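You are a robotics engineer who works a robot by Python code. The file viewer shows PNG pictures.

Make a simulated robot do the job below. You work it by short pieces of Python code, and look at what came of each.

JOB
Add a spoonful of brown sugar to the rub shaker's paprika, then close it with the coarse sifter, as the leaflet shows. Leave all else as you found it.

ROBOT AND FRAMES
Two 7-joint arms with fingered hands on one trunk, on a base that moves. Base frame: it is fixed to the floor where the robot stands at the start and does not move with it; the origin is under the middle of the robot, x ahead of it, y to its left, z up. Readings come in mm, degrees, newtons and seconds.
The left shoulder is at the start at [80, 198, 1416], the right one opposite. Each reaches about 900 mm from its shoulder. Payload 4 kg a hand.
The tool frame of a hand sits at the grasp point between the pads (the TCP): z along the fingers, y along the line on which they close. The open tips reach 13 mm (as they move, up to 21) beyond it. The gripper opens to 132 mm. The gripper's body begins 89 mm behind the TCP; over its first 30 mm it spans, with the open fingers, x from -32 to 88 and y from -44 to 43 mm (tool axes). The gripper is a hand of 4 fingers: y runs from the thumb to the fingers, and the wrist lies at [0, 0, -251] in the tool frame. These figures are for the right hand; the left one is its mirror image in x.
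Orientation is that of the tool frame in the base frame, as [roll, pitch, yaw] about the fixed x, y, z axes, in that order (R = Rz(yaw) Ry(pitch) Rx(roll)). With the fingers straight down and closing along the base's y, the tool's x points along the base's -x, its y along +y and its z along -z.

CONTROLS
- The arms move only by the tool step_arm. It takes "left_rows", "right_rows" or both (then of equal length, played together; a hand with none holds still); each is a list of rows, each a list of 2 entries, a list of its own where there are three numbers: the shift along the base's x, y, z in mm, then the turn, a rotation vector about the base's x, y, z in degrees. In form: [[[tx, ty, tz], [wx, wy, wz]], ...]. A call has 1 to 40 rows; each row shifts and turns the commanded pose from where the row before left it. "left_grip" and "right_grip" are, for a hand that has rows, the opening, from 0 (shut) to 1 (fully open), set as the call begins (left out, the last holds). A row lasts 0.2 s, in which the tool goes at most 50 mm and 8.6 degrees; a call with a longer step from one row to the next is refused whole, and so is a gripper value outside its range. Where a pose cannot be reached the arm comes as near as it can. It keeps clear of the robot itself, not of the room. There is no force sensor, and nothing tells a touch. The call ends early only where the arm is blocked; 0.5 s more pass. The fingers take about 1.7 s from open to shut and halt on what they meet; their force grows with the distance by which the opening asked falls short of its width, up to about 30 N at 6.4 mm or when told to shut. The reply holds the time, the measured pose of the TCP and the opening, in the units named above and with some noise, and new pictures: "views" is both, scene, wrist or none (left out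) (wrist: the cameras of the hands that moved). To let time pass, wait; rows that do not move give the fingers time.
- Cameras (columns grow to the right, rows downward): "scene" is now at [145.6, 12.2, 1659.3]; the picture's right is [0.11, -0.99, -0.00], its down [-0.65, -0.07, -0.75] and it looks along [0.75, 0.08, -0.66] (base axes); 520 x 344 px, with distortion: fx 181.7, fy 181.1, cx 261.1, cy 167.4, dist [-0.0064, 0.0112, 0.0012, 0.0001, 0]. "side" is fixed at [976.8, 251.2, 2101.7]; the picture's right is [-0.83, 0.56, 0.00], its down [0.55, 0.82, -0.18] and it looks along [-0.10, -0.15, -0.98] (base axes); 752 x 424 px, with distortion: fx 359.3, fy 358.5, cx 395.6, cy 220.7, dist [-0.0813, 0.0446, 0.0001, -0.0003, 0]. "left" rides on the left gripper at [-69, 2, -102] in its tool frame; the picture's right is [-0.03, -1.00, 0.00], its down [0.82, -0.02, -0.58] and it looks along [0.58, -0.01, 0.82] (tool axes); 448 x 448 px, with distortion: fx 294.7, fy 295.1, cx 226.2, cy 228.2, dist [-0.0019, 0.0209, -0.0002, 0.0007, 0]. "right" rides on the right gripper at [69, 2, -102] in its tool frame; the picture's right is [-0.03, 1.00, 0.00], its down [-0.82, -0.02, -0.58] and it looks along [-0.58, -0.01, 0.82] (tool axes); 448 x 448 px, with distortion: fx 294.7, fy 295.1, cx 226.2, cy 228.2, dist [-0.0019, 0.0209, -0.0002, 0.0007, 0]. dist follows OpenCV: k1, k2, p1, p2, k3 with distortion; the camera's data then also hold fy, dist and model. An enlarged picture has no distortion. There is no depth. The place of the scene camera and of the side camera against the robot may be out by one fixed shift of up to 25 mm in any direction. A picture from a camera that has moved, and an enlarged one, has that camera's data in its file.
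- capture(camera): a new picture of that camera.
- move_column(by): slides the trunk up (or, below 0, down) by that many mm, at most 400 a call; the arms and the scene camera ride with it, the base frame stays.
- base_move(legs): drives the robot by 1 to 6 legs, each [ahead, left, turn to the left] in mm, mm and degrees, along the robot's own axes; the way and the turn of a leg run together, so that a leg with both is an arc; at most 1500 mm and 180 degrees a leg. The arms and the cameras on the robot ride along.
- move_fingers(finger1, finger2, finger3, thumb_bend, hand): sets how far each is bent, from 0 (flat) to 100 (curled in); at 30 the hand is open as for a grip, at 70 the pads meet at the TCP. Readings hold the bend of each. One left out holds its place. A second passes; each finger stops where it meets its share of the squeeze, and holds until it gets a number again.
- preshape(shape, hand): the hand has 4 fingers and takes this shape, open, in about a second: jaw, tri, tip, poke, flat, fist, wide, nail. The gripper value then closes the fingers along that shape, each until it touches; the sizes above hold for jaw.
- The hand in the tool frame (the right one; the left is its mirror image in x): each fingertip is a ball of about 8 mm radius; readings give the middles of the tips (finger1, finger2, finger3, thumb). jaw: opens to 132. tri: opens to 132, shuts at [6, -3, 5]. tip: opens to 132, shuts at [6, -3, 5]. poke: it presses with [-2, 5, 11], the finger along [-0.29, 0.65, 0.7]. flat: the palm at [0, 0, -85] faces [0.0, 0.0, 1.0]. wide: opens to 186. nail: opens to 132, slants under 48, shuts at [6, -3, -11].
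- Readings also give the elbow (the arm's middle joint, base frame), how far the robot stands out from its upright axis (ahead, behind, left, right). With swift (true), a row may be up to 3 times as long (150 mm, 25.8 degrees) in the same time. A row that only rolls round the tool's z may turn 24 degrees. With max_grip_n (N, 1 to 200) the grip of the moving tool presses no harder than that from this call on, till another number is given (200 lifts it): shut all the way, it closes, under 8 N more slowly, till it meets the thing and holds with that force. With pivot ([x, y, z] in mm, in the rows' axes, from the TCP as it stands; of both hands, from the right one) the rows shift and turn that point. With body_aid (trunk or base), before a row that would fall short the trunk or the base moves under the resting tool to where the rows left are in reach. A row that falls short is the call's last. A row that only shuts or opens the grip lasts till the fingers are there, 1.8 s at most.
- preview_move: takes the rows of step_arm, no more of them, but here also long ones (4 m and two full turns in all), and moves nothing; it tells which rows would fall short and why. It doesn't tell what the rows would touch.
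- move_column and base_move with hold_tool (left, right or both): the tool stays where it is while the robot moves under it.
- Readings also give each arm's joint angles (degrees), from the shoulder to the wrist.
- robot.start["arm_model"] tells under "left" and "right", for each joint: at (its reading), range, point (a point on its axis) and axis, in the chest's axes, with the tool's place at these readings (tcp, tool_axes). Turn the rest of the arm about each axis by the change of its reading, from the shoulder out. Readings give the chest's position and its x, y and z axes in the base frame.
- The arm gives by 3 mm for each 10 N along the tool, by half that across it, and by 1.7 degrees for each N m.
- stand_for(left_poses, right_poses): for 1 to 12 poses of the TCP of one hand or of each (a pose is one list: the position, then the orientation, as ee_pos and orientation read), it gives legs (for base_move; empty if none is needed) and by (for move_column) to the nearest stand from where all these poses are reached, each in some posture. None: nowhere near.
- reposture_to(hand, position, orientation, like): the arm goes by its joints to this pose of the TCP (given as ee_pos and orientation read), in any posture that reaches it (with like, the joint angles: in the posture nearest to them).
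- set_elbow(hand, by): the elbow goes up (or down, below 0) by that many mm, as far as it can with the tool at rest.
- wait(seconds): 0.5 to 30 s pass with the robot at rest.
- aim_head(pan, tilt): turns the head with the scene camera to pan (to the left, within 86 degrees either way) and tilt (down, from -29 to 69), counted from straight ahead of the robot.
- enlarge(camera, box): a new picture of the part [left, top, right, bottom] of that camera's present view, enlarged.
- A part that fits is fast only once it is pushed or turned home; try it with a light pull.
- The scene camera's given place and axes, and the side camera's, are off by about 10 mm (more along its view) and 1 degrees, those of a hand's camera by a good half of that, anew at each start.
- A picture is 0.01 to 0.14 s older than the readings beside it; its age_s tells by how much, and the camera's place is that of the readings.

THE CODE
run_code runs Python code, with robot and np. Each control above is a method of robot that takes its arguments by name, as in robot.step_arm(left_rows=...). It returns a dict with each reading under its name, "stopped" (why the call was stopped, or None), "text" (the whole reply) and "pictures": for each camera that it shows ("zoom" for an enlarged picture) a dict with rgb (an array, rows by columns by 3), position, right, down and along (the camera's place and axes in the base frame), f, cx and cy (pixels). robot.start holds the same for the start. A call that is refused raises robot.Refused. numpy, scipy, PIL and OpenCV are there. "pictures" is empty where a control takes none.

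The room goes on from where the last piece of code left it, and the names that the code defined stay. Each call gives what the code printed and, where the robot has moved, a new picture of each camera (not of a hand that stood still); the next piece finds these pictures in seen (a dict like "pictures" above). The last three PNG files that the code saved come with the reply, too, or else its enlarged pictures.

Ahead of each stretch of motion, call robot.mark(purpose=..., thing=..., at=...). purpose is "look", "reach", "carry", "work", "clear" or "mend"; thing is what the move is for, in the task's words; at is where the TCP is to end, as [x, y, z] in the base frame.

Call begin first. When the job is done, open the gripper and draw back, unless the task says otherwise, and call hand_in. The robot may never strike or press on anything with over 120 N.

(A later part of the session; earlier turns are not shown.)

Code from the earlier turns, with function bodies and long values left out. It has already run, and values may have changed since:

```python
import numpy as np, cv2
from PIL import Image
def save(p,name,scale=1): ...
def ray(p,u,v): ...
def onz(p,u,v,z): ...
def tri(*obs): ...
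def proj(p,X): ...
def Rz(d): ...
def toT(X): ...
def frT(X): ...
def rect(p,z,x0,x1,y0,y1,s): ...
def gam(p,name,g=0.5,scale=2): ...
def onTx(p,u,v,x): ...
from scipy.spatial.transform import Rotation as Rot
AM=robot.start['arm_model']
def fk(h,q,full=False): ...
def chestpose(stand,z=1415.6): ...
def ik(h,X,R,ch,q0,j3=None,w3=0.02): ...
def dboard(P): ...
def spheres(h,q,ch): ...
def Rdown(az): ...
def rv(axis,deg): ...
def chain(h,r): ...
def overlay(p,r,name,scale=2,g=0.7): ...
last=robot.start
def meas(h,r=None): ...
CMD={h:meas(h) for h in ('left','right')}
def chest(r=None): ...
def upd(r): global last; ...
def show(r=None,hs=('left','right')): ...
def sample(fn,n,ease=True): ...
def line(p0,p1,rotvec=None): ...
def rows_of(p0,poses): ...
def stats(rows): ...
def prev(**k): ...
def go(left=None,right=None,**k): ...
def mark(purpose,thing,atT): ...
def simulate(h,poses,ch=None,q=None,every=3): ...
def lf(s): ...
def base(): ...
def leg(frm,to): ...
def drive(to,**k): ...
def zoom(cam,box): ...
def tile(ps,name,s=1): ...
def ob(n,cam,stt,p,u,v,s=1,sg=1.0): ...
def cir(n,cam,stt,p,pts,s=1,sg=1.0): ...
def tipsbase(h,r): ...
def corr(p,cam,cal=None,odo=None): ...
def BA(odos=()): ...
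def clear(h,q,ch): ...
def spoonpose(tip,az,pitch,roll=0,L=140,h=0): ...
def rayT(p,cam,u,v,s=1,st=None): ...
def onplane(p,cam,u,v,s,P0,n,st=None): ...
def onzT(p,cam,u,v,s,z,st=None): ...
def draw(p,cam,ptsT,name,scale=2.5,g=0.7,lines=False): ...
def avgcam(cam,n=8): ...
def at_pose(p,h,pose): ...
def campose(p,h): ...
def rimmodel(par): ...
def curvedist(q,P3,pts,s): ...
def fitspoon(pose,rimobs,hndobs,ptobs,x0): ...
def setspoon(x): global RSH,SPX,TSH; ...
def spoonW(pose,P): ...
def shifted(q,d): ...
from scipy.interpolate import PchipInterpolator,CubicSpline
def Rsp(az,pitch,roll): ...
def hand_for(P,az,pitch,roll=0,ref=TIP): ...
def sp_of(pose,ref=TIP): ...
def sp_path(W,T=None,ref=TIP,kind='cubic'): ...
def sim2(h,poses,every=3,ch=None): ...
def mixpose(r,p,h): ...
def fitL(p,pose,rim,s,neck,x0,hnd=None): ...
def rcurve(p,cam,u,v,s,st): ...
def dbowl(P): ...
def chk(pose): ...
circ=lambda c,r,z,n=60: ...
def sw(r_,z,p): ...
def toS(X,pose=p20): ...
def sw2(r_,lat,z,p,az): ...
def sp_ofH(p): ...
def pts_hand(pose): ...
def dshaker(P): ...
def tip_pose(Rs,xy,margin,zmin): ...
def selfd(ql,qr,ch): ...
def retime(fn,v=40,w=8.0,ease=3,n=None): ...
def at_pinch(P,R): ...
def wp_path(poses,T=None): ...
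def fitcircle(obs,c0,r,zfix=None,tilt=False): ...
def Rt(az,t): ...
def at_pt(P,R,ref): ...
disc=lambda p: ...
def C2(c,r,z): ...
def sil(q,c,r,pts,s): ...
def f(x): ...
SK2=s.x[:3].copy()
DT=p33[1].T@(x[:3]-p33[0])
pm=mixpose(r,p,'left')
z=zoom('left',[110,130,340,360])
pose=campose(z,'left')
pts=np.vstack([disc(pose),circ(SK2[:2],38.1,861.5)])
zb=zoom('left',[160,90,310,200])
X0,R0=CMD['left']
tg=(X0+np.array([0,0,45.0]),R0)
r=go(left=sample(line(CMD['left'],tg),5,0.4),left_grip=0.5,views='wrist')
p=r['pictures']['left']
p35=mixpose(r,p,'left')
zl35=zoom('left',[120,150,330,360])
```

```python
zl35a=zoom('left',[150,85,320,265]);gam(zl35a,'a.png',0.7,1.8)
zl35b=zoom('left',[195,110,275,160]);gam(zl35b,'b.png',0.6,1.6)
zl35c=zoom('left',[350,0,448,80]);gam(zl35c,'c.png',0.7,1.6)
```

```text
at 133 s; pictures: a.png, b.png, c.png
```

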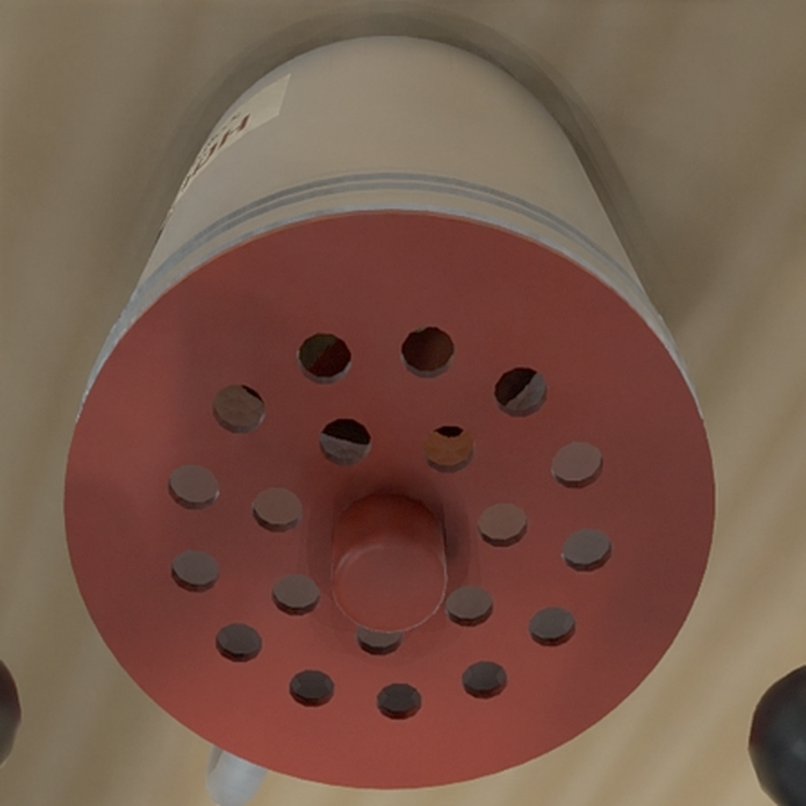

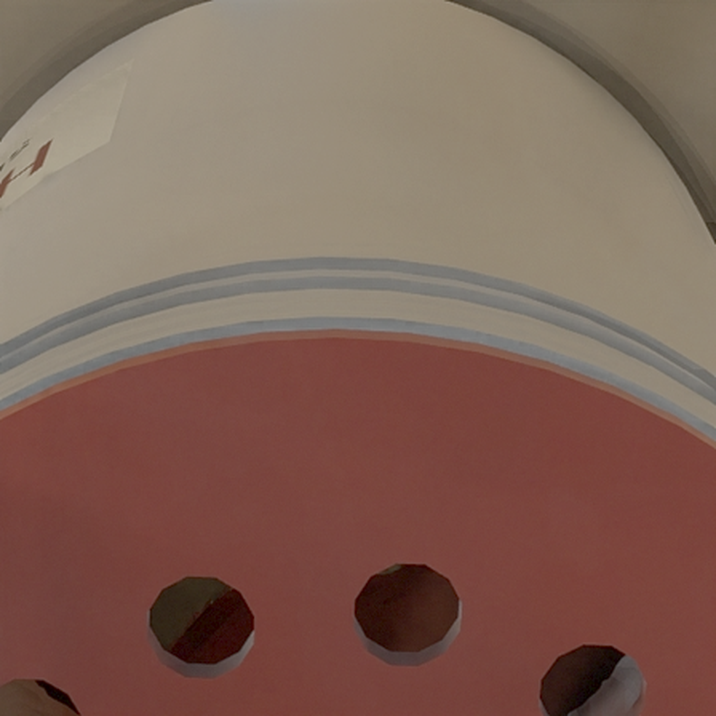

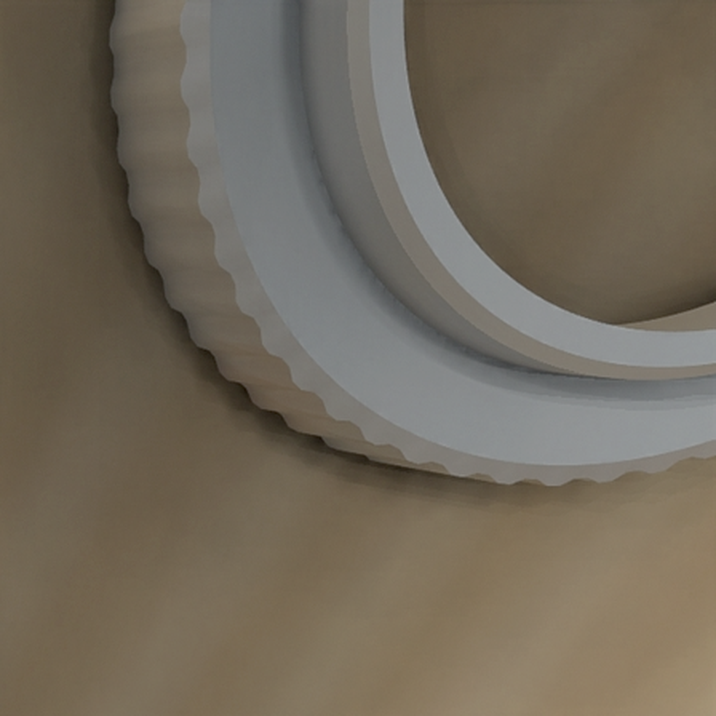

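```python
z=zoom('side',[345,230,445,390]);im=np.rot90(z['rgb'],-1)
Image.fromarray(cv2.resize(np.ascontiguousarray(im),None,fx=1.5,fy=1.5,interpolation=cv2.INTER_CUBIC)).save('a.png')
z=zoom('scene',[140,255,300,344]);gam(z,'b.png',0.8,1.8)
# disc outline
im=zl35a['rgb'].astype(float);m=((im[...,0]>1.55*im[...,1])&(im[...,0]>40)).astype(np.uint8)
m=cv2.morphologyEx(m,cv2.MORPH_CLOSE,np.ones((3,3)))
cs,_=cv2.findContours(m,cv2.RETR_EXTERNAL,cv2.CHAIN_APPROX_NONE);c=max(cs,key=len)[:,0,:].astype(float)
ce=c.mean(0);c2=c+0.5*(c-ce)/np.linalg.norm(c-ce,axis=1)[:,None]
q=corr(at_pose(zl35a,'left',p35),'left')
x=fitcircle([(q,c2[::40],1)],[683.5,365,967],37.9,tilt=False)
x=fitcircle([(q,c2[::40],1)],[683.5,365,967],37.9,tilt=True)
```

```text
[682.9 364.9 967.7   0.    0. ] res [-0.3 -0.2 -0.   0.3  0.3  0.1  0.1 -0.  -0.1 -0.1 -0.1 -0.1  0.  -0.
 -0.1 -0.1  0.   0.1  0.1  0.2  0.2  0.  -0.2 -0.  -0.2]
[683.  364.7 967.2  -0.8  -0.2] res [-0.2 -0.1  0.   0.2  0.2 -0.  -0.  -0.1 -0.1 -0.   0.   0.   0.2  0.1
 -0.  -0.1 -0.1 -0.1 -0.   0.1  0.1  0.1 -0.1  0.1 -0.1]
at 133 s; pictures: a.png, b.png
```

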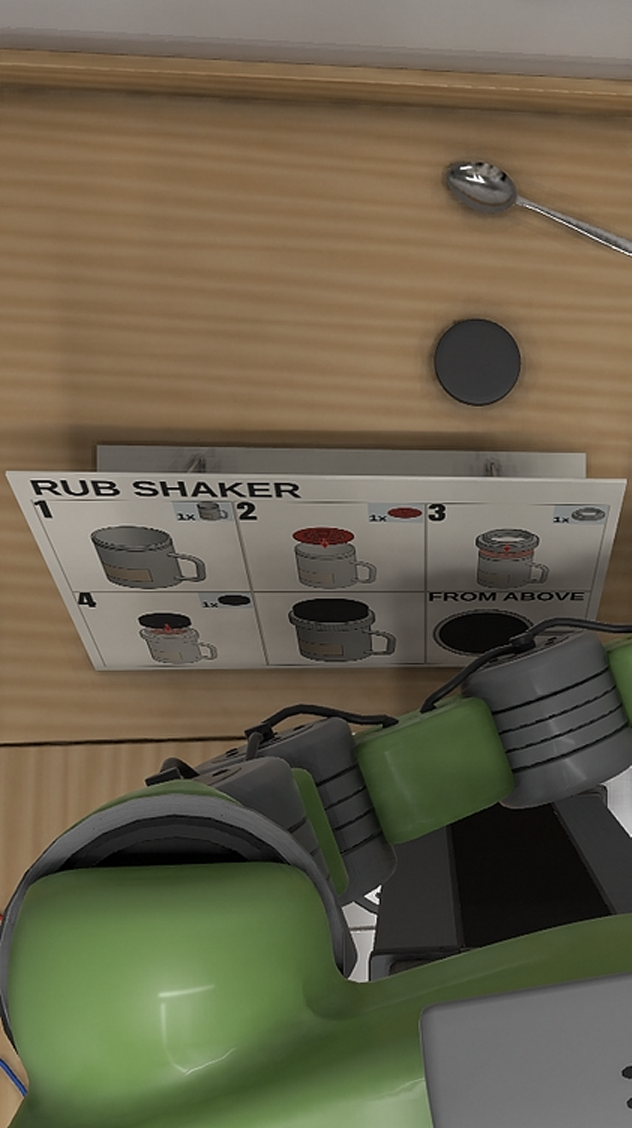

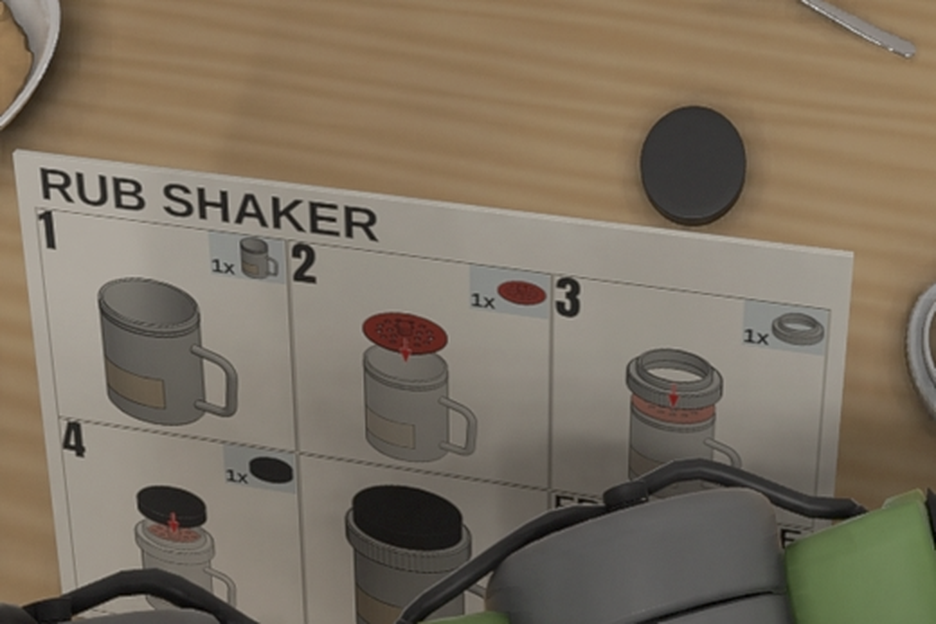

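```python
SK3=np.array([683.0,365.2,965.4])
print(AM['left']['range'],AM['right']['range'])
print(last['chest position'],chest()[0],base())
def Rh(az,t):
    # left hand: z along az, t deg down, x down (camera up)
    z=np.array([np.cos(np.radians(az))*np.cos(np.radians(t)),np.sin(np.radians(az))*np.cos(np.radians(t)),-np.sin(np.radians(t))])
    y=np.cross(z,[0,0,-1.]);y/=np.linalg.norm(y);return np.stack([np.cross(y,z),y,z],1)
chB=(chest()[0]+[391-base()[0],508-base()[1],0],chest()[1])
for az in(-30,-45,-55):
  for t in(4,8):
    R=Rh(az,t);X=np.r_[SK3[:2],905]-5*R[:,2]
    for q0 in([-10,10,0,60,130,100,-100],[-10,10,0,60,60,100,100],[-10,10,0,60,0,100,0]):
        q,e=ik('left',X,R,chB,q0)
        if e<1: print(az,t,q,round(e,1),clear('left',q,chB),selfd(q,last['right_joint angles'],chB))
print(last['left_joint angles'],last['right_joint angles'],last['left_elbow'])
```

```text
[[-107.0, 107.0], [-66.0, 124.0], [-26.0, 95.0], [2.0, 147.0], [-164.0, 164.0], [-164.0, 164.0], [-172.0, 172.0]] [[-107.0, 107.0], [-66.0, 124.0], [-26.0, 95.0], [2.0, 147.0], [-164.0, 164.0], [-164.0, 164.0], [-172.0, 172.0]]
[723.3, 298.8, 1433.1] [ 438.3  648.3 1433.1] [435.2 653.1  -0.1]
-30 4 [-93.  -29.3  38.3  46.3  55.3  77.7  14.8] 0.0 (112, 411) (265, 16)
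-30 4 [-93.  -29.3  38.3  46.3  55.3  77.7  14.8] 0.0 (112, 411) (265, 16)
-30 4 [-93.  -29.3  38.3  46.3  55.3  77.7  14.8] 0.0 (112, 411) (265, 16)
-30 8 [-92.6 -32.9  41.6  49.6  61.5  73.8  11.3] 0.0 (118, 411) (265, 18)
-30 8 [-92.6 -32.9  41.6  49.6  61.5  73.8  11.3] 0.0 (118, 411) (265, 18)
-30 8 [-92.6 -32.9  41.6  49.6  61.5  73.8  11.3] 0.0 (118, 411) (265, 18)
-45 4 [-79.3 -39.   41.8  49.8  37.5  53.6  37.3] 0.0 (65, 404) (265, 33)
-45 4 [-79.3 -39.   41.8  49.8  37.5  53.6  37.3] 0.0 (65, 404) (265, 33)
-45 8 [-79.  -42.5  45.   53.   45.1  47.8  33. ] 0.0 (72, 404) (265, 33)
-45 8 [-79.  -42.5  45.   53.   45.1  47.8  33. ] 0.0 (72, 404) (265, 33)
-45 8 [-79.  -42.5  45.   53.   45.1  47.8  33. ] 0.0 (72, 404) (265, 33)
-55 4 [-63.6 -41.9  42.7  50.7   4.3  41.3  67.7] 0.0 (26, 398) (265, 34)
-55 4 [-63.6 -41.9  42.7  50.7   4.3  41.3  67.7] 0.0 (26, 398) (265, 34)
-55 8 [-63.4 -45.4  45.9  53.9   9.1  33.5  67.1] 0.0 (34, 398) (265, 35)
-55 8 [-63.4 -45.4  45.9  53.9   9.1  33.5  67.1] 0.0 (34, 398) (265, 35)
[-70.8, 8.4, 54.5, 41.2, 130.4, 134.2, 40.8] [77.3, 62.3, 17.4, 25.6, 144.7, 111.1, -63.3] [855.6, 239.1, 1220.4]
at 133 s; pictures: none, as the robot has not moved
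```

```python
qr=np.array(last['right_joint angles'])
for name,P in(('collar',[765,508.4,876]),('shaker',[683,365.2,967])):
    q=qr.copy()
    for az in range(-140,-140+331,30):
        q,e=ik('right',P,Rdown(az),chB,q)
        if e>1:
            q0=q.copy();q0[6]=-q0[6];q,e=ik('right',P,Rdown(az),chB,q0)
        print(name,az,q,round(e,1),clear('right',q,chB))
z=zoom('side',[380,0,752,210]);gam(z,'a.png',0.6,1.5)
for uv in[(508,60),(540,25)]: print(onzT(seen['side'],'side',uv[0],uv[1],1,0))
```

```text
collar -140 [-34.7 -23.4  53.7  61.7 143.  112.6  47.7] 0.0 (45, 280)
collar -110 [-34.7 -23.4  53.7  61.7 143.  112.6  17.7] 0.0 (45, 280)
collar -80 [-34.7 -23.4  53.7  61.7 143.  112.6 -12.3] 0.0 (45, 280)
collar -50 [-34.7 -23.4  53.7  61.7 143.  112.6 -42.3] 0.0 (45, 262)
collar -20 [-34.7 -23.4  53.7  61.7 143.  112.6 -72.3] 0.0 (45, 241)
collar 10 [ -34.7  -23.4   53.7   61.7  143.   112.6 -102.3] 0.0 (45, 238)
collar 40 [ -34.7  -23.4   53.7   61.7  143.   112.6 -132.3] 0.0 (45, 253)
collar 70 [ -34.7  -23.4   53.7   61.7  143.   112.6 -162.3] 0.0 (45, 280)
collar 100 [-34.7 -23.4  53.7  61.7 143.  112.6 167.7] 0.0 (45, 280)
collar 130 [-34.7 -23.3  53.7  61.7 143.  112.6 137.7] 0.0 (40, 280)
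collar 160 [-34.7 -23.4  53.7  61.7 143.  112.6 107.7] 0.0 (45, 280)
collar 190 [-34.7 -23.4  53.7  61.7 143.  112.6  77.7] 0.0 (45, 280)
shaker -140 [-15.7 -64.   73.4  90.8 136.  124.9  21.8] 0.0 (190, 362)
shaker -110 [-15.7 -64.   73.4  90.8 136.  124.9  -8.2] 0.0 (190, 362)
shaker -80 [-15.7 -64.   73.4  90.8 136.  124.9 -38.3] 0.0 (190, 362)
shaker -50 [-15.7 -64.   73.4  90.8 136.  124.9 -68.3] 0.0 (190, 344)
shaker -20 [-15.7 -64.   73.4  90.8 136.  124.9 -98.3] 0.0 (190, 323)
shaker 10 [ -15.7  -64.    73.4   90.8  136.   124.9 -128.3] 0.0 (190, 320)
shaker 40 [ -15.7  -64.    73.5   90.8  136.   124.9 -158.3] 0.0 (167, 335)
shaker 70 [-15.7 -61.   69.2  93.7 134.3 127.7 170. ] 0.0 (146, 362)
shaker 100 [-15.7 -64.   73.5  90.8 136.  124.9 141.8] 0.0 (146, 362)
shaker 130 [-15.7 -64.   73.5  90.8 136.  124.9 111.8] 0.0 (167, 362)
shaker 160 [-15.7 -64.   73.5  90.8 136.  124.9  81.8] 0.0 (190, 362)
shaker 190 [-15.7 -64.   73.4  90.8 136.  124.9  51.8] 0.0 (190, 362)
[ -73.4 -709.     0. ]
[-315.2 -982.7    0. ]
at 133 s; pictures: a.png
```

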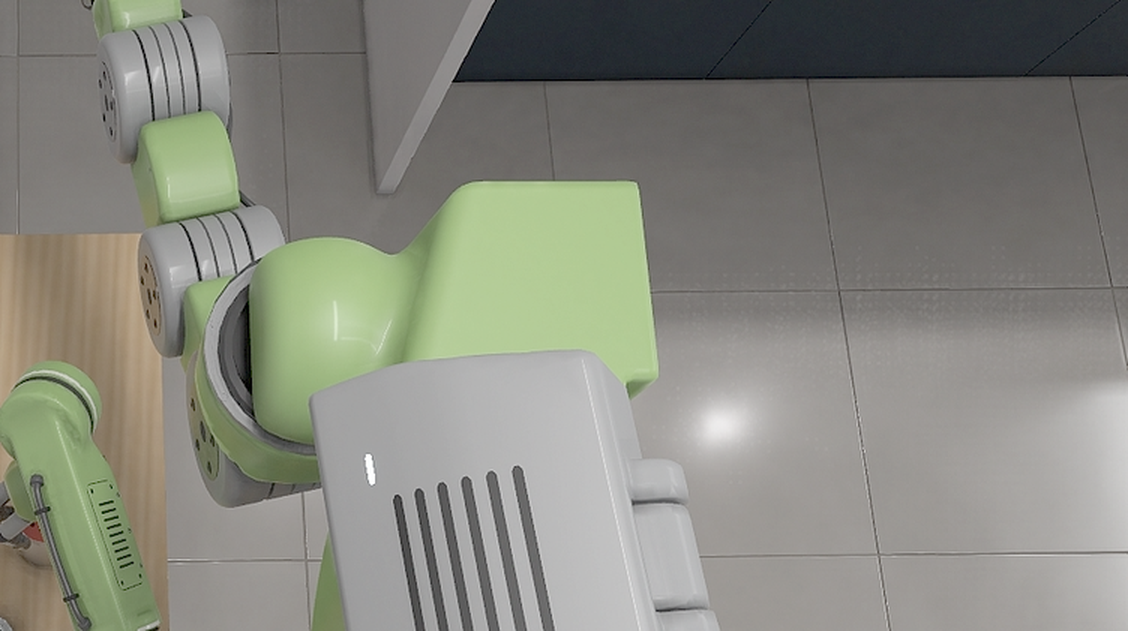

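```python
q,e=ik('left',*meas('left'),chB,last['left_joint angles']);print(q,e,clear('left',q,chB),selfd(q,last['right_joint angles'],chB))
assert e<1
mark('reach','collar',[765,508.4,876])
r=drive((391,508,0),hold_tool='left')
show()
r=upd(robot.aim_head(pan=-8,tilt=60))
pl=robot.capture(camera='left')['pictures']['left'];p36=mixpose(r,pl,'left')
zl36=zoom('left',[150,85,320,265]);gam(zl36,'a.png',0.7,1.8)
```

```text
[-57.5 -18.5  61.6  69.6 116.1 152.1  13.6] 2.440349915212807e-13 (125, 367) (155, 71)
leg [ -44.1 -145.2    0.1]
t 137.1 stopped None base [393.3 507.6] -0.0 chest z 1432.7
left T [ 675.9  386.6 1008.8] err [0. 0. 0.] rot err [0. 0. 0.] w 66.3 q [-57.5, -25.5, 77.0, 55.9, 125.4, 140.5, 22.8] clear (137, 368)
right T [ 624.2 -362.3 1158.2] err [0. 0. 0.] rot err [0. 0. 0.] w 131.9 q [77.3, 62.5, 17.2, 25.5, 144.7, 111.0, -63.2] clear (439, 432)
at 138 s; pictures: scene, right, side, a.png
```

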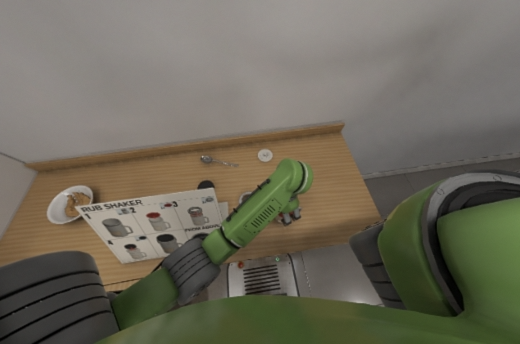

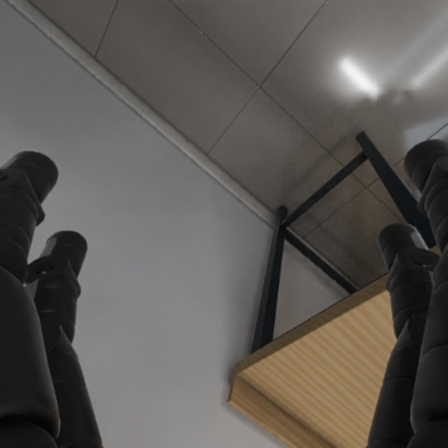

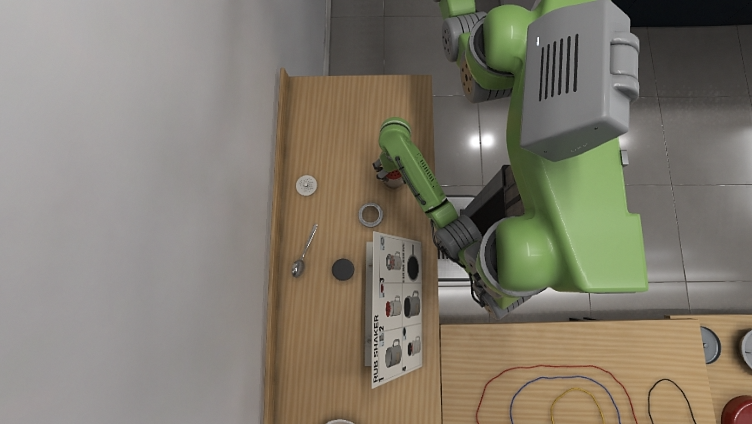

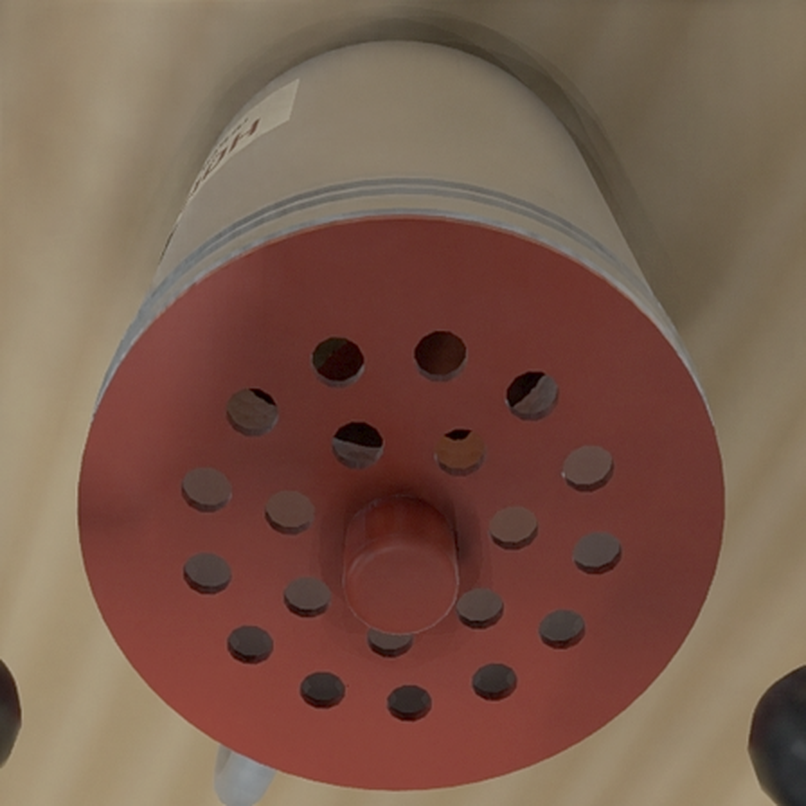

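```python
def redfit(z,h,pose,c0=(683.5,365,967),tilt=False):
    im=z['rgb'].astype(float);m=((im[...,0]>1.55*im[...,1])&(im[...,0]>40)).astype(np.uint8)
    m=cv2.morphologyEx(m,cv2.MORPH_CLOSE,np.ones((3,3)))
    cs,_=cv2.findContours(m,cv2.RETR_EXTERNAL,cv2.CHAIN_APPROX_NONE);c=max(cs,key=len)[:,0,:].astype(float)
    ce=c.mean(0);c2=c+0.5*(c-ce)/np.linalg.norm(c-ce,axis=1)[:,None]
    return fitcircle([(corr(at_pose(z,h,pose),h),c2[::max(1,len(c2)//24)],1)],list(c0),37.9,tilt=tilt)
x=redfit(zl36,'left',p36)
SK3=np.array([x[0],x[1],965.4])
z=zoom('side',[345,190,395,240]);draw(z,'side',np.vstack([circ([765,508.4],34.2,887),circ([765,508.4],42.5,875)]),'a.png',1.5)
ch=chest();print(ch[0])
Rl=Rh(-45,5);Xl=np.r_[SK3[:2],907]-5*Rl[:,2]
ql0=np.array(last['left_joint angles'])
Xp=Xl-70*Rl[:,2]+[0,0,25]
qp,e=ik('left',Xp,Rl,ch,[-79,-39,42,50,37,54,37]);print(qp,e)
def fkT(h,q,ch=None):
    ch=ch or chest();X,R=fk(h,q);return ch[0]+ch[1]@X,ch[1]@R
for s in np.linspace(0,1,11):
    q=ql0+(qp-ql0)*s;X,R=fkT('left',q);print(round(s,1),X,R[:,2].round(2).tolist(),R[:,0].round(2).tolist(),clear('left',q,ch),selfd(q,last['right_joint angles'],ch))
print(np.degrees(Rot.from_matrix(Rl@meas('left')[1].T).as_rotvec()))
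```

```text
[684.1 366.5 966.8   0.    0. ] res [-0.3 -0.2  0.   0.   0.2  0.3  0.1 -0.  -0.1 -0.   0.  -0.1 -0.2 -0.1
 -0.   0.   0.1 -0.   0.   0.2  0.2  0.  -0.1  0.  -0.3]
[ 391.9  505.  1432.8]
[-98.6 -55.8  51.   59.   52.2  68.2  21.2] 3.9265411914288853e-13
0.0 [ 673.7  387.4 1010.3] [-0.01, 0.03, -1.0] [0.34, -0.94, -0.03] (136, 368) (154, 68)
0.1 [687.1 416.  977.6] [0.16, 0.16, -0.97] [0.24, -0.96, -0.12] (119, 374) (156, 55)
0.2 [702.2 441.8 956.7] [0.34, 0.25, -0.91] [0.13, -0.97, -0.22] (99, 366) (168, 44)
0.3 [717.3 461.3 946.5] [0.52, 0.29, -0.8] [0.01, -0.94, -0.33] (83, 359) (189, 35)
0.4 [730.1 472.2 944.9] [0.69, 0.27, -0.67] [-0.1, -0.88, -0.46] (73, 353) (217, 31)
0.5 [737.5 473.6 948.7] [0.83, 0.2, -0.53] [-0.19, -0.78, -0.59] (71, 351) (251, 30)
0.6 [736.9 466.4 954.7] [0.92, 0.06, -0.38] [-0.25, -0.65, -0.72] (75, 355) (265, 28)
0.7 [726.2 453.  959.3] [0.96, -0.11, -0.25] [-0.28, -0.48, -0.83] (84, 367) (265, 26)
0.8 [704.4 437.5 959.5] [0.94, -0.32, -0.16] [-0.26, -0.3, -0.92] (89, 388) (265, 26)
0.9 [672.  424.6 953. ] [0.85, -0.52, -0.1] [-0.18, -0.11, -0.98] (84, 417) (265, 15)
1.0 [631.2 419.3 938.5] [0.7, -0.7, -0.09] [-0.06, 0.06, -1.0] (76, 452) (265, 11)
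[  57.8  -91.5 -119.4]
at 138 s; pictures: a.png
```

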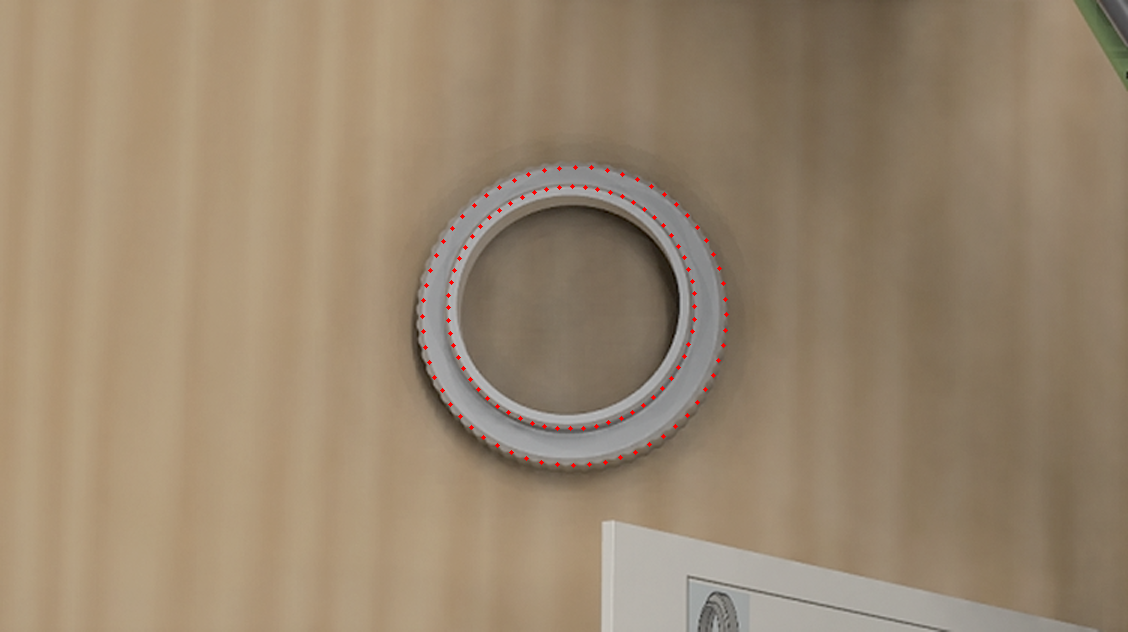

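```python
def handpts(pose,h,w=132):
    X,R=pose;S=[];y=w/2+8
    for sx in(-18,18):
        for sy in(-1,1):
            K=[np.array([sx,sy*35,-90.]),np.array([sx,sy*max(y-4,62),-45.]),np.array([sx,sy*y,5.])]
            for a,b in zip(K[:-1],K[1:]):
                for t in np.linspace(0,1,5): S.append(np.r_[X+R@(a+(b-a)*t),11])
    for xx in(-18,18):
        for yy in(-28,0,28): S.append(np.r_[X+R@[xx,yy,-100],16])
    sx=1 if h=='right' else -1
    for yy in (-12,12): S.append(np.r_[X+R@[72*sx,yy,-104],18])
    return np.array(S)
def dcyl(S,c,r,top):
    a=np.linalg.norm(S[:,:2]-np.array(c)[:2],axis=1)-r;b=S[:,2]-top
    return float((np.where((a<0)&(b<0),np.maximum(a,b),np.hypot(np.maximum(a,0),np.maximum(b,0)))-S[:,3]).min())
def dsk(S): return round(min(dcyl(S,SK3,39,968),dcyl(S,SK3,7,983),dcyl(S,SK3+[-6,-60,0],16,940)))
L0=CMD['left'];wv=Rot.from_matrix(Rl@L0[1].T).as_rotvec()
from scipy.interpolate import PchipInterpolator as PC
Lx=CubicSpline([0,.3,.55,.8,1],[L0[0],[690,415,1020],[688,420,1012],[668,392,968],Xl],bc_type='natural')
Lr=PC([0,.3,.55,.8,.9,1],[0,.38,.72,.97,1,1])
fl=lambda s:(Lx(s),Rot.from_rotvec(wv*float(Lr(s))).as_matrix()@L0[1])
R0=CMD['right'];RC=np.array([765.6,509.2])
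Rend=Rdown(40)
az0=-140;Rt0=R0[1]@Rdown(az0).T;wt=Rot.from_matrix(Rt0).as_rotvec();print(np.degrees(wt))
Rx_=CubicSpline([0,.35,.65,.85,1],[R0[0],[745,-10,1115],[785,300,1060],[775,468,1000],[RC[0],RC[1],935]],bc_type='natural')
Ra=PC([0,.85,1],[0,.97,1]);Rti=PC([0,.5,1],[1,0.1,0])
fr=lambda s:(Rx_(s),Rot.from_rotvec(wt*float(Rti(s))).as_matrix()@Rdown(az0+180*float(Ra(s))))
n=32
PL=sample(fl,n);PR=sample(fr,n)
def sim(PL,PR,wl=132,wr=132,every=2):
    ch=chest();ql=np.array(last['left_joint angles'],float);qr=np.array(last['right_joint angles'],float)
    n=len(PL or PR)
    for i in range(n):
        if i%every and i!=n-1: continue
        a=PL[i] if PL else CMD['left'];b=PR[i] if PR else CMD['right']
        ql,el=ik('left',*a,ch,ql);qr,er=ik('right',*b,ch,qr)
        A=handpts(a,'left',wl);B=handpts(b,'right',wr)
        hh=(np.linalg.norm(A[:,None,:3]-B[None,:,:3],axis=-1)-A[:,None,3]-B[None,:,3]).min()
        print(i,'L',np.round(a[0]),np.round(ql).astype(int).tolist(),round(el),clear('left',ql,ch)[0],dsk(A),'R',np.round(b[0]),np.round(qr).astype(int).tolist(),round(er),clear('right',qr,ch)[0],round(float((dboard(B[:,:3])-B[:,3]).min())),dsk(B),selfd(ql,qr,ch),round(hh))
sim(PL,PR)
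prev(left=PL,right=PR)
```

```text
[-13.3  -3.8  -0.1]
0 L [ 676.  387. 1009.] [-58, -18, 61, 69, 115, 153, 12] 0 126 39 R [ 626. -357. 1158.] [77, 62, 18, 26, 144, 112, -65] 0 438 889 610 (153, 72) 622
2 L [ 679.  392. 1011.] [-61, -19, 62, 70, 108, 152, 6] 0 136 34 R [ 644. -311. 1152.] [74, 47, 29, 37, 136, 126, -86] 0 435 855 577 (118, 65) 590
4 L [ 682.  399. 1014.] [-66, -22, 63, 71, 102, 148, 1] 0 140 28 R [ 671. -242. 1144.] [70, 32, 40, 48, 123, 142, -116] 0 410 803 533 (68, 54) 551
6 L [ 686.  406. 1017.] [-72, -26, 64, 72, 97, 141, -1] 0 138 27 R [ 696. -173. 1136.] [64, 20, 48, 56, 109, 159, -145] 0 383 730 469 (25, 42) 489
8 L [ 689.  412. 1019.] [-77, -31, 65, 73, 95, 132, -2] 0 137 31 R [ 719. -103. 1127.] [58, 4, 67, 52, 106, 162, -161] 0 359 642 387 (-6, 32) 398
10 L [ 691.  417. 1020.] [-82, -37, 66, 74, 92, 122, -1] 0 135 39 R [ 739.  -33. 1118.] [51, -11, 81, 51, 107, 161, -170] 0 353 559 312 (-6, 30) 313
12 L [ 692.  421. 1020.] [-86, -44, 66, 74, 90, 111, 0] 0 133 49 R [ 756.   38. 1108.] [42, -26, 93, 51, 114, 153, -170] 3 361 481 246 (31, 27) 233
14 L [ 692.  422. 1018.] [-90, -50, 66, 74, 86, 100, 3] 0 132 50 R [ 769.  110. 1097.] [32, -38, 93, 62, 117, 150, -170] 13 346 408 191 (75, 24) 162
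16 L [ 689.  421. 1013.] [-92, -55, 65, 73, 82, 90, 5] 0 131 38 R [ 779.  181. 1085.] [21, -45, 93, 68, 118, 148, -170] 12 332 338 135 (114, 17) 103
18 L [ 683.  416. 1006.] [-93, -58, 63, 71, 77, 81, 8] 0 121 30 R [ 784.  252. 1071.] [9, -48, 93, 69, 118, 149, -170] 5 305 271 95 (144, 15) 64
20 L [676. 408. 996.] [-92, -59, 60, 68, 70, 71, 12] 0 111 18 R [ 785.  323. 1055.] [-3, -45, 87, 72, 116, 152, -170] 0 237 201 73 (116, 20) 81
22 L [670. 400. 982.] [-89, -58, 57, 65, 62, 61, 17] 0 100 14 R [ 782.  389. 1036.] [-15, -36, 74, 78, 111, 157, -170] 0 170 139 73 (88, 28) 21
24 L [668. 391. 965.] [-85, -55, 54, 62, 54, 55, 23] 0 90 22 R [ 778.  444. 1014.] [-24, -31, 68, 76, 118, 150, -160] 0 114 90 78 (82, 30) 29
26 L [670. 383. 946.] [-81, -51, 50, 58, 46, 51, 29] 0 79 24 R [773. 481. 988.] [-30, -28, 65, 73, 125, 141, -151] 0 78 64 77 (80, 32) 52
28 L [675. 375. 924.] [-80, -45, 46, 54, 42, 51, 34] 0 73 24 R [769. 500. 959.] [-33, -27, 62, 70, 131, 133, -145] 0 58 58 84 (82, 33) 48
30 L [680. 371. 909.] [-78, -41, 43, 51, 39, 51, 37] 0 67 19 R [766. 508. 938.] [-34, -26, 60, 68, 135, 127, -141] 0 50 57 87 (85, 33) 45
31 L [681. 370. 907.] [-78, -40, 43, 51, 39, 51, 37] 0 67 19 R [766. 509. 935.] [-34, -26, 59, 67, 135, 127, -141] 0 49 57 87 (86, 33) 44
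[(32, np.float64(11.9), np.float64(7.9)), (32, np.float64(37.1), np.float64(11.4))]
left hand would fall short: row 9, 10, 11, 12 (row 9: the arm would meet the other arm; short by 1.0 mm and 3.0 degrees; another posture of the arm reaches the last pose; with body_aid the robot looks for a place from which the rows are in reach)
right hand would fall short: row 14, 15, 16, 17, 18, 19, 20, 21, 22, 23, 24, 25, 26, 27, 28, 29, 30, 31, 32 (row 14: joint 3, 7 at its end (1 is at the shoulder); short by 24.0 mm and 5.0 degrees; no clear posture reaches the last pose from here; it does with the base 0.0 mm ahead and 200.0 to the left; it does with the tool turned by [-30.0, -3.0, 0.0] degrees about the base axes; with body_aid the robot looks for a place from which the rows are in reach)
left fingertips at the last pose, as now bent (base frame): [[811.0, -61.0, 929.0], [811.0, -59.0, 893.0], [730.0, -75.0, 893.0], [731.0, -78.0, 930.0]]
right fingertips at the last pose, as now bent (base frame): [[946.0, -69.0, 930.0], [911.0, -73.0, 930.0], [894.0, 74.0, 931.0], [929.0, 78.0, 931.0]]
at 138 s; pictures: scene, side
```

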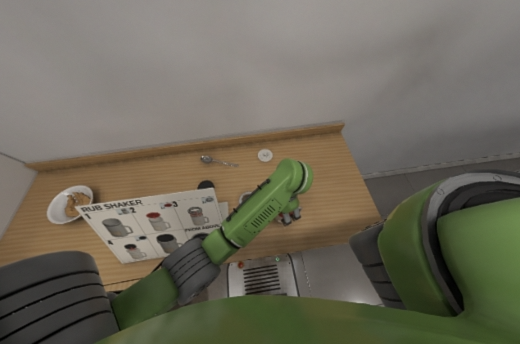

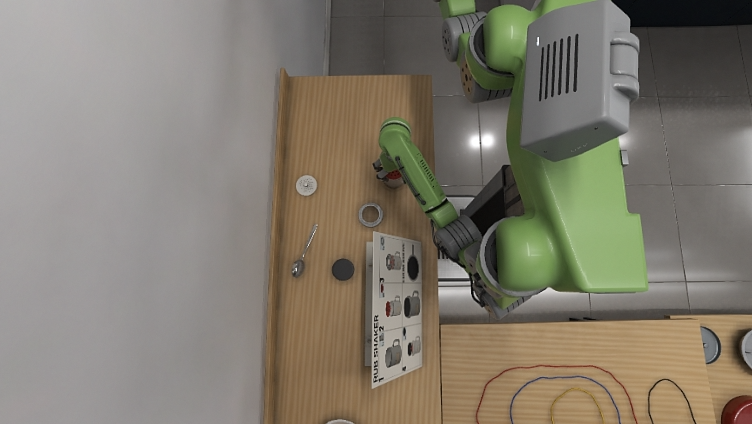

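```python
qr0=np.array(last['right_joint angles'],float)
qr1,e=ik('right',[RC[0],RC[1],935],Rend,ch,[-34,-26,59,67,135,127,-141])
a0=fkT('right',qr0);a1=fkT('right',qr1)
d0=R0[0]-a0[0];w0=Rot.from_matrix(R0[1]@a0[1].T).as_rotvec()
def fr(s):
    X,R=fkT('right',qr0+(qr1-qr0)*s)
    bump=np.interp(s,[0,1],[0,1]);b=25*np.sin(np.pi*s**4)
    return X+d0*(1-s)+[0,0,b],Rot.from_rotvec(w0*(1-s)).as_matrix()@R
n=40
PL=sample(fl,30);PL=PL+[PL[-1]]*(n-30)
PR=retime(fr,v=40,w=7.5,ease=4,n=33);PR=[CMD['right']]*(n-33)+PR
sim(PL,PR)
prev(left=PL,right=PR)
```

```text
0 L [ 676.  387. 1009.] [-58, -18, 61, 69, 115, 153, 12] 0 126 39 R [ 624. -362. 1158.] [77, 64, 16, 24, 145, 109, -62] 0 438 894 614 (155, 72) 626
2 L [ 679.  392. 1011.] [-61, -19, 62, 70, 108, 152, 6] 0 137 33 R [ 624. -362. 1158.] [77, 64, 16, 24, 145, 109, -62] 0 438 894 614 (135, 65) 629
4 L [ 683.  400. 1015.] [-67, -22, 63, 71, 101, 147, 1] 0 140 28 R [ 624. -362. 1158.] [77, 64, 16, 24, 145, 109, -62] 0 438 894 614 (112, 52) 636
6 L [ 686.  407. 1018.] [-73, -27, 64, 72, 97, 139, -2] 0 138 27 R [ 624. -362. 1158.] [77, 64, 16, 24, 145, 109, -62] 0 438 894 614 (104, 40) 637
8 L [ 689.  413. 1020.] [-78, -33, 65, 73, 94, 130, -2] 0 136 33 R [ 642. -355. 1153.] [76, 63, 17, 25, 145, 110, -64] 0 438 886 606 (113, 30) 633
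10 L [ 691.  418. 1020.] [-83, -40, 66, 74, 91, 119, -1] 0 134 42 R [ 693. -331. 1136.] [71, 59, 19, 27, 145, 111, -67] 0 438 861 579 (139, 28) 607
12 L [ 692.  422. 1019.] [-88, -47, 66, 74, 88, 107, 1] 0 132 53 R [ 758. -291. 1114.] [65, 53, 21, 29, 144, 112, -72] 0 434 826 543 (178, 25) 573
14 L [ 691.  422. 1016.] [-91, -53, 65, 73, 84, 95, 4] 0 131 44 R [ 816. -242. 1092.] [58, 48, 24, 32, 144, 113, -76] 0 422 788 506 (219, 21) 533
16 L [ 686.  418. 1010.] [-93, -57, 64, 72, 79, 85, 7] 0 126 32 R [ 868. -186. 1072.] [51, 43, 26, 34, 143, 114, -81] 0 403 744 468 (242, 15) 498
18 L [ 679.  411. 1000.] [-93, -59, 61, 69, 73, 74, 11] 0 115 24 R [ 911. -123. 1052.] [45, 37, 29, 37, 142, 115, -86] 0 384 695 430 (232, 17) 466
20 L [672. 402. 986.] [-90, -59, 58, 66, 65, 64, 16] 0 104 13 R [ 945.  -54. 1034.] [37, 31, 32, 40, 141, 116, -91] 0 367 642 391 (221, 27) 435
22 L [668. 392. 969.] [-86, -56, 55, 63, 56, 56, 22] 0 92 21 R [ 969.   19. 1017.] [30, 26, 35, 43, 141, 118, -96] 0 354 580 353 (215, 30) 404
24 L [670. 384. 948.] [-82, -51, 51, 59, 47, 51, 29] 0 81 24 R [ 980.   96. 1002.] [23, 20, 38, 46, 140, 119, -102] 0 331 513 314 (207, 32) 370
26 L [675. 376. 925.] [-80, -45, 47, 55, 42, 51, 33] 0 73 24 R [980. 174. 989.] [15, 13, 41, 49, 138, 121, -108] 0 301 443 277 (190, 33) 314
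28 L [680. 371. 909.] [-78, -41, 43, 51, 39, 51, 37] 0 67 19 R [966. 251. 980.] [7, 7, 45, 53, 137, 124, -114] 0 273 370 241 (168, 33) 245
30 L [681. 370. 907.] [-78, -40, 43, 51, 39, 51, 37] 0 67 19 R [940. 326. 974.] [-2, 0, 49, 57, 135, 126, -121] 0 234 291 198 (145, 33) 183
32 L [681. 370. 907.] [-78, -40, 43, 51, 39, 51, 37] 0 67 19 R [900. 393. 969.] [-11, -8, 53, 61, 133, 129, -128] 0 193 213 157 (128, 33) 132
34 L [681. 370. 907.] [-78, -40, 43, 51, 39, 51, 37] 0 67 19 R [850. 450. 963.] [-20, -15, 56, 64, 132, 131, -135] 0 140 141 121 (108, 33) 103
36 L [681. 370. 907.] [-78, -40, 43, 51, 39, 51, 37] 0 67 19 R [798. 490. 949.] [-29, -22, 59, 67, 133, 129, -139] 0 79 84 96 (92, 33) 64
38 L [681. 370. 907.] [-78, -40, 43, 51, 39, 51, 37] 0 67 19 R [769. 507. 937.] [-34, -25, 59, 67, 135, 127, -140] 0 52 60 88 (86, 33) 46
39 L [681. 370. 907.] [-78, -40, 43, 51, 39, 51, 37] 0 67 19 R [766. 509. 935.] [-34, -26, 59, 67, 135, 127, -141] 0 49 57 87 (86, 33) 44
[(40, np.float64(12.7), np.float64(8.5)), (40, np.float64(39.6), np.float64(7.4))]
every row is in reach
left fingertips at the last pose, as now bent (base frame): [[811.0, -61.0, 929.0], [811.0, -59.0, 893.0], [729.0, -76.0, 893.0], [731.0, -79.0, 930.0]]
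right fingertips at the last pose, as now bent (base frame): [[946.0, -69.0, 931.0], [910.0, -73.0, 931.0], [894.0, 74.0, 931.0], [929.0, 78.0, 931.0]]
at 138 s; pictures: scene, side
```

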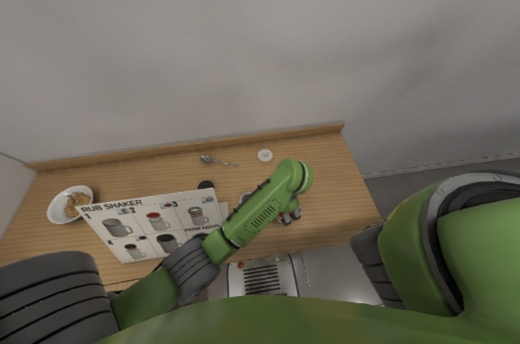

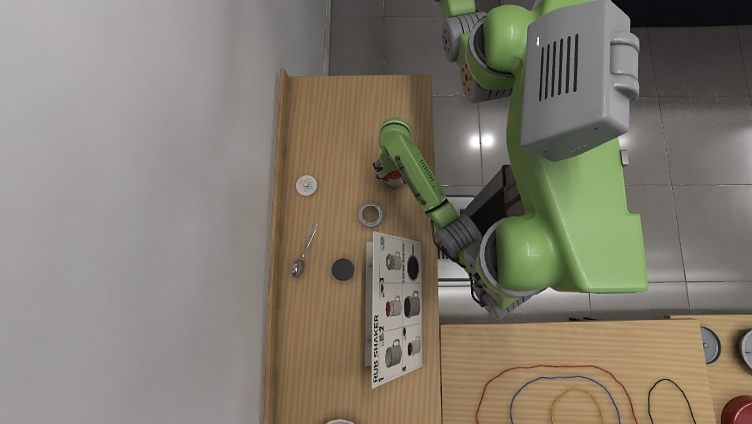

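```python
Lx=CubicSpline([0,.3,.55,.8,1],[L0[0],[689,415,1024],[685,424,1020],[664,394,974],Xl],bc_type='natural')
def fr(s):
    X,R=fkT('right',qr0+(qr1-qr0)*s)
    return X+d0*(1-s)+[-100*np.sin(np.pi*s)**1.5,0,25*np.sin(np.pi*s**4)],Rot.from_rotvec(w0*(1-s)).as_matrix()@R
PL=sample(fl,32);PL=PL+[PL[-1]]*(n-32)
PR=retime(fr,v=40,w=7.5,ease=4,n=33);PR=[CMD['right']]*(n-33)+PR
sim(PL,PR,every=3)
pv=robot.preview_move(left_rows=rows_of(CMD['left'],PL),right_rows=rows_of(CMD['right'],PR))['text'];print(pv)
print(stats(rows_of(CMD['left'],PL)),stats(rows_of(CMD['right'],PR)))
```

```text
0 L [ 676.  387. 1009.] [-58, -18, 61, 69, 115, 153, 12] 0 126 39 R [ 624. -362. 1158.] [77, 64, 16, 24, 145, 109, -62] 0 438 894 614 (155, 72) 626
3 L [ 680.  395. 1014.] [-64, -20, 62, 70, 104, 151, 3] 0 141 31 R [ 624. -362. 1158.] [77, 64, 16, 24, 145, 109, -62] 0 438 894 614 (123, 60) 630
6 L [ 685.  405. 1019.] [-72, -26, 64, 72, 97, 142, -2] 0 140 28 R [ 624. -362. 1158.] [77, 64, 16, 24, 145, 109, -62] 0 438 894 614 (101, 42) 636
9 L [ 689.  414. 1024.] [-80, -34, 66, 74, 93, 128, -3] 0 138 35 R [ 661. -346. 1145.] [74, 61, 18, 26, 145, 111, -66] 0 438 876 595 (112, 29) 625
12 L [ 690.  422. 1026.] [-87, -45, 67, 75, 89, 112, -1] 0 134 51 R [ 743. -285. 1111.] [66, 49, 25, 33, 143, 115, -76] 0 431 822 538 (147, 26) 569
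15 L [ 688.  425. 1023.] [-92, -55, 67, 75, 84, 96, 3] 0 131 50 R [ 806. -200. 1076.] [57, 34, 34, 42, 140, 121, -88] 0 397 751 468 (182, 18) 500
18 L [ 680.  420. 1014.] [-95, -60, 64, 72, 77, 82, 7] 0 122 36 R [ 847. -100. 1046.] [48, 18, 42, 50, 137, 126, -99] 0 367 665 393 (192, 12) 430
21 L [669. 407. 997.] [-93, -61, 60, 68, 67, 67, 13] 0 108 20 R [ 871.    7. 1019.] [38, 4, 49, 57, 135, 129, -108] 0 353 561 316 (183, 20) 360
24 L [664. 393. 971.] [-87, -57, 55, 63, 55, 56, 21] 0 93 25 R [882. 117. 998.] [25, -8, 55, 63, 134, 130, -114] 0 323 455 242 (155, 29) 295
27 L [670. 380. 938.] [-81, -49, 49, 57, 45, 51, 31] 0 78 25 R [881. 228. 982.] [11, -16, 58, 66, 134, 130, -118] 0 288 345 178 (139, 32) 195
30 L [680. 371. 909.] [-78, -41, 43, 51, 39, 51, 37] 0 67 20 R [868. 338. 973.] [-4, -19, 59, 67, 133, 130, -124] 0 229 238 133 (133, 33) 110
33 L [681. 370. 907.] [-78, -40, 43, 51, 39, 51, 37] 0 67 19 R [838. 429. 966.] [-18, -20, 59, 67, 132, 131, -132] 0 151 147 102 (110, 33) 89
36 L [681. 370. 907.] [-78, -40, 43, 51, 39, 51, 37] 0 67 19 R [791. 491. 948.] [-30, -23, 59, 67, 133, 129, -139] 0 75 79 91 (92, 33) 58
39 L [681. 370. 907.] [-78, -40, 43, 51, 39, 51, 37] 0 67 19 R [766. 509. 935.] [-34, -26, 59, 67, 135, 127, -141] 0 49 57 87 (86, 33) 44
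every row is in reach
left fingertips at the last pose, as now bent (base frame): [[811.0, -61.0, 928.0], [811.0, -59.0, 892.0], [729.0, -75.0, 893.0], [731.0, -78.0, 929.0]]
right fingertips at the last pose, as now bent (base frame): [[946.0, -69.0, 930.0], [910.0, -73.0, 930.0], [893.0, 74.0, 931.0], [929.0, 78.0, 931.0]]
(40, np.float64(13.2), np.float64(7.9)) (40, np.float64(37.5), np.float64(7.0))
at 138 s; pictures: scene, side
```

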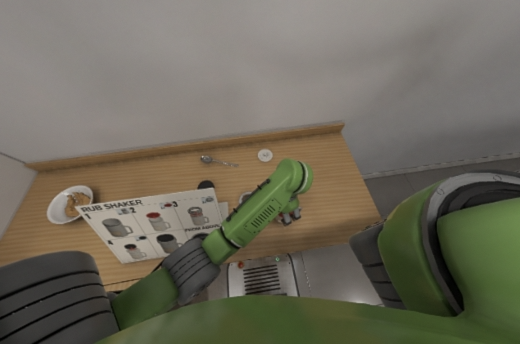

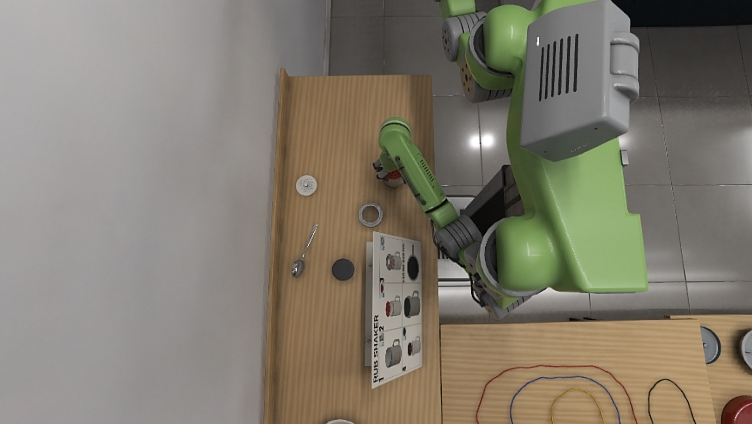

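```python
mark('reach','collar (left hand to steady the rub shaker)',[RC[0],RC[1],876])
r=upd(robot.preshape(shape='jaw',hand='left'))
r=go(left=PL,right=PR,left_grip=1.0,right_grip=0.83,max_grip_n=200,views='both')
show()
print(r['right_fingertips'],r['left_fingertips'])
pl=r['pictures']['left'];pr=r['pictures']['right'];p37l=mixpose(r,pl,'left');p37r=mixpose(r,pr,'right')
```

```text
t 148.7 stopped None base [393.4 507.8] -0.0 chest z 1417.7
left T [678.9 369.9 910.2] err [-1.7 -0.2  2.8] rot err [-0.   0.1 -0.2] w 131.9 q [-78.9, -41.0, 38.7, 60.8, 44.7, 47.9, 31.5] clear (68, 406)
right T [765.  508.5 935.4] err [-0.6 -0.7  0.4] rot err [ 0.3 -0.1 -0.2] w 106.3 q [-33.9, -30.7, 69.4, 62.0, 136.3, 125.1, -139.8] clear (49, 254)
[[18.1, 62.1, 4.8], [-17.9, 61.8, 4.3], [-18.6, -61.9, 4.9], [18.2, -62.7, 4.6]] [[-17.4, 73.3, 5.5], [18.3, 74.0, 5.2], [18.1, -74.6, 4.8], [-19.2, -73.7, 5.0]]
at 149 s; pictures: scene, right, left, side
```

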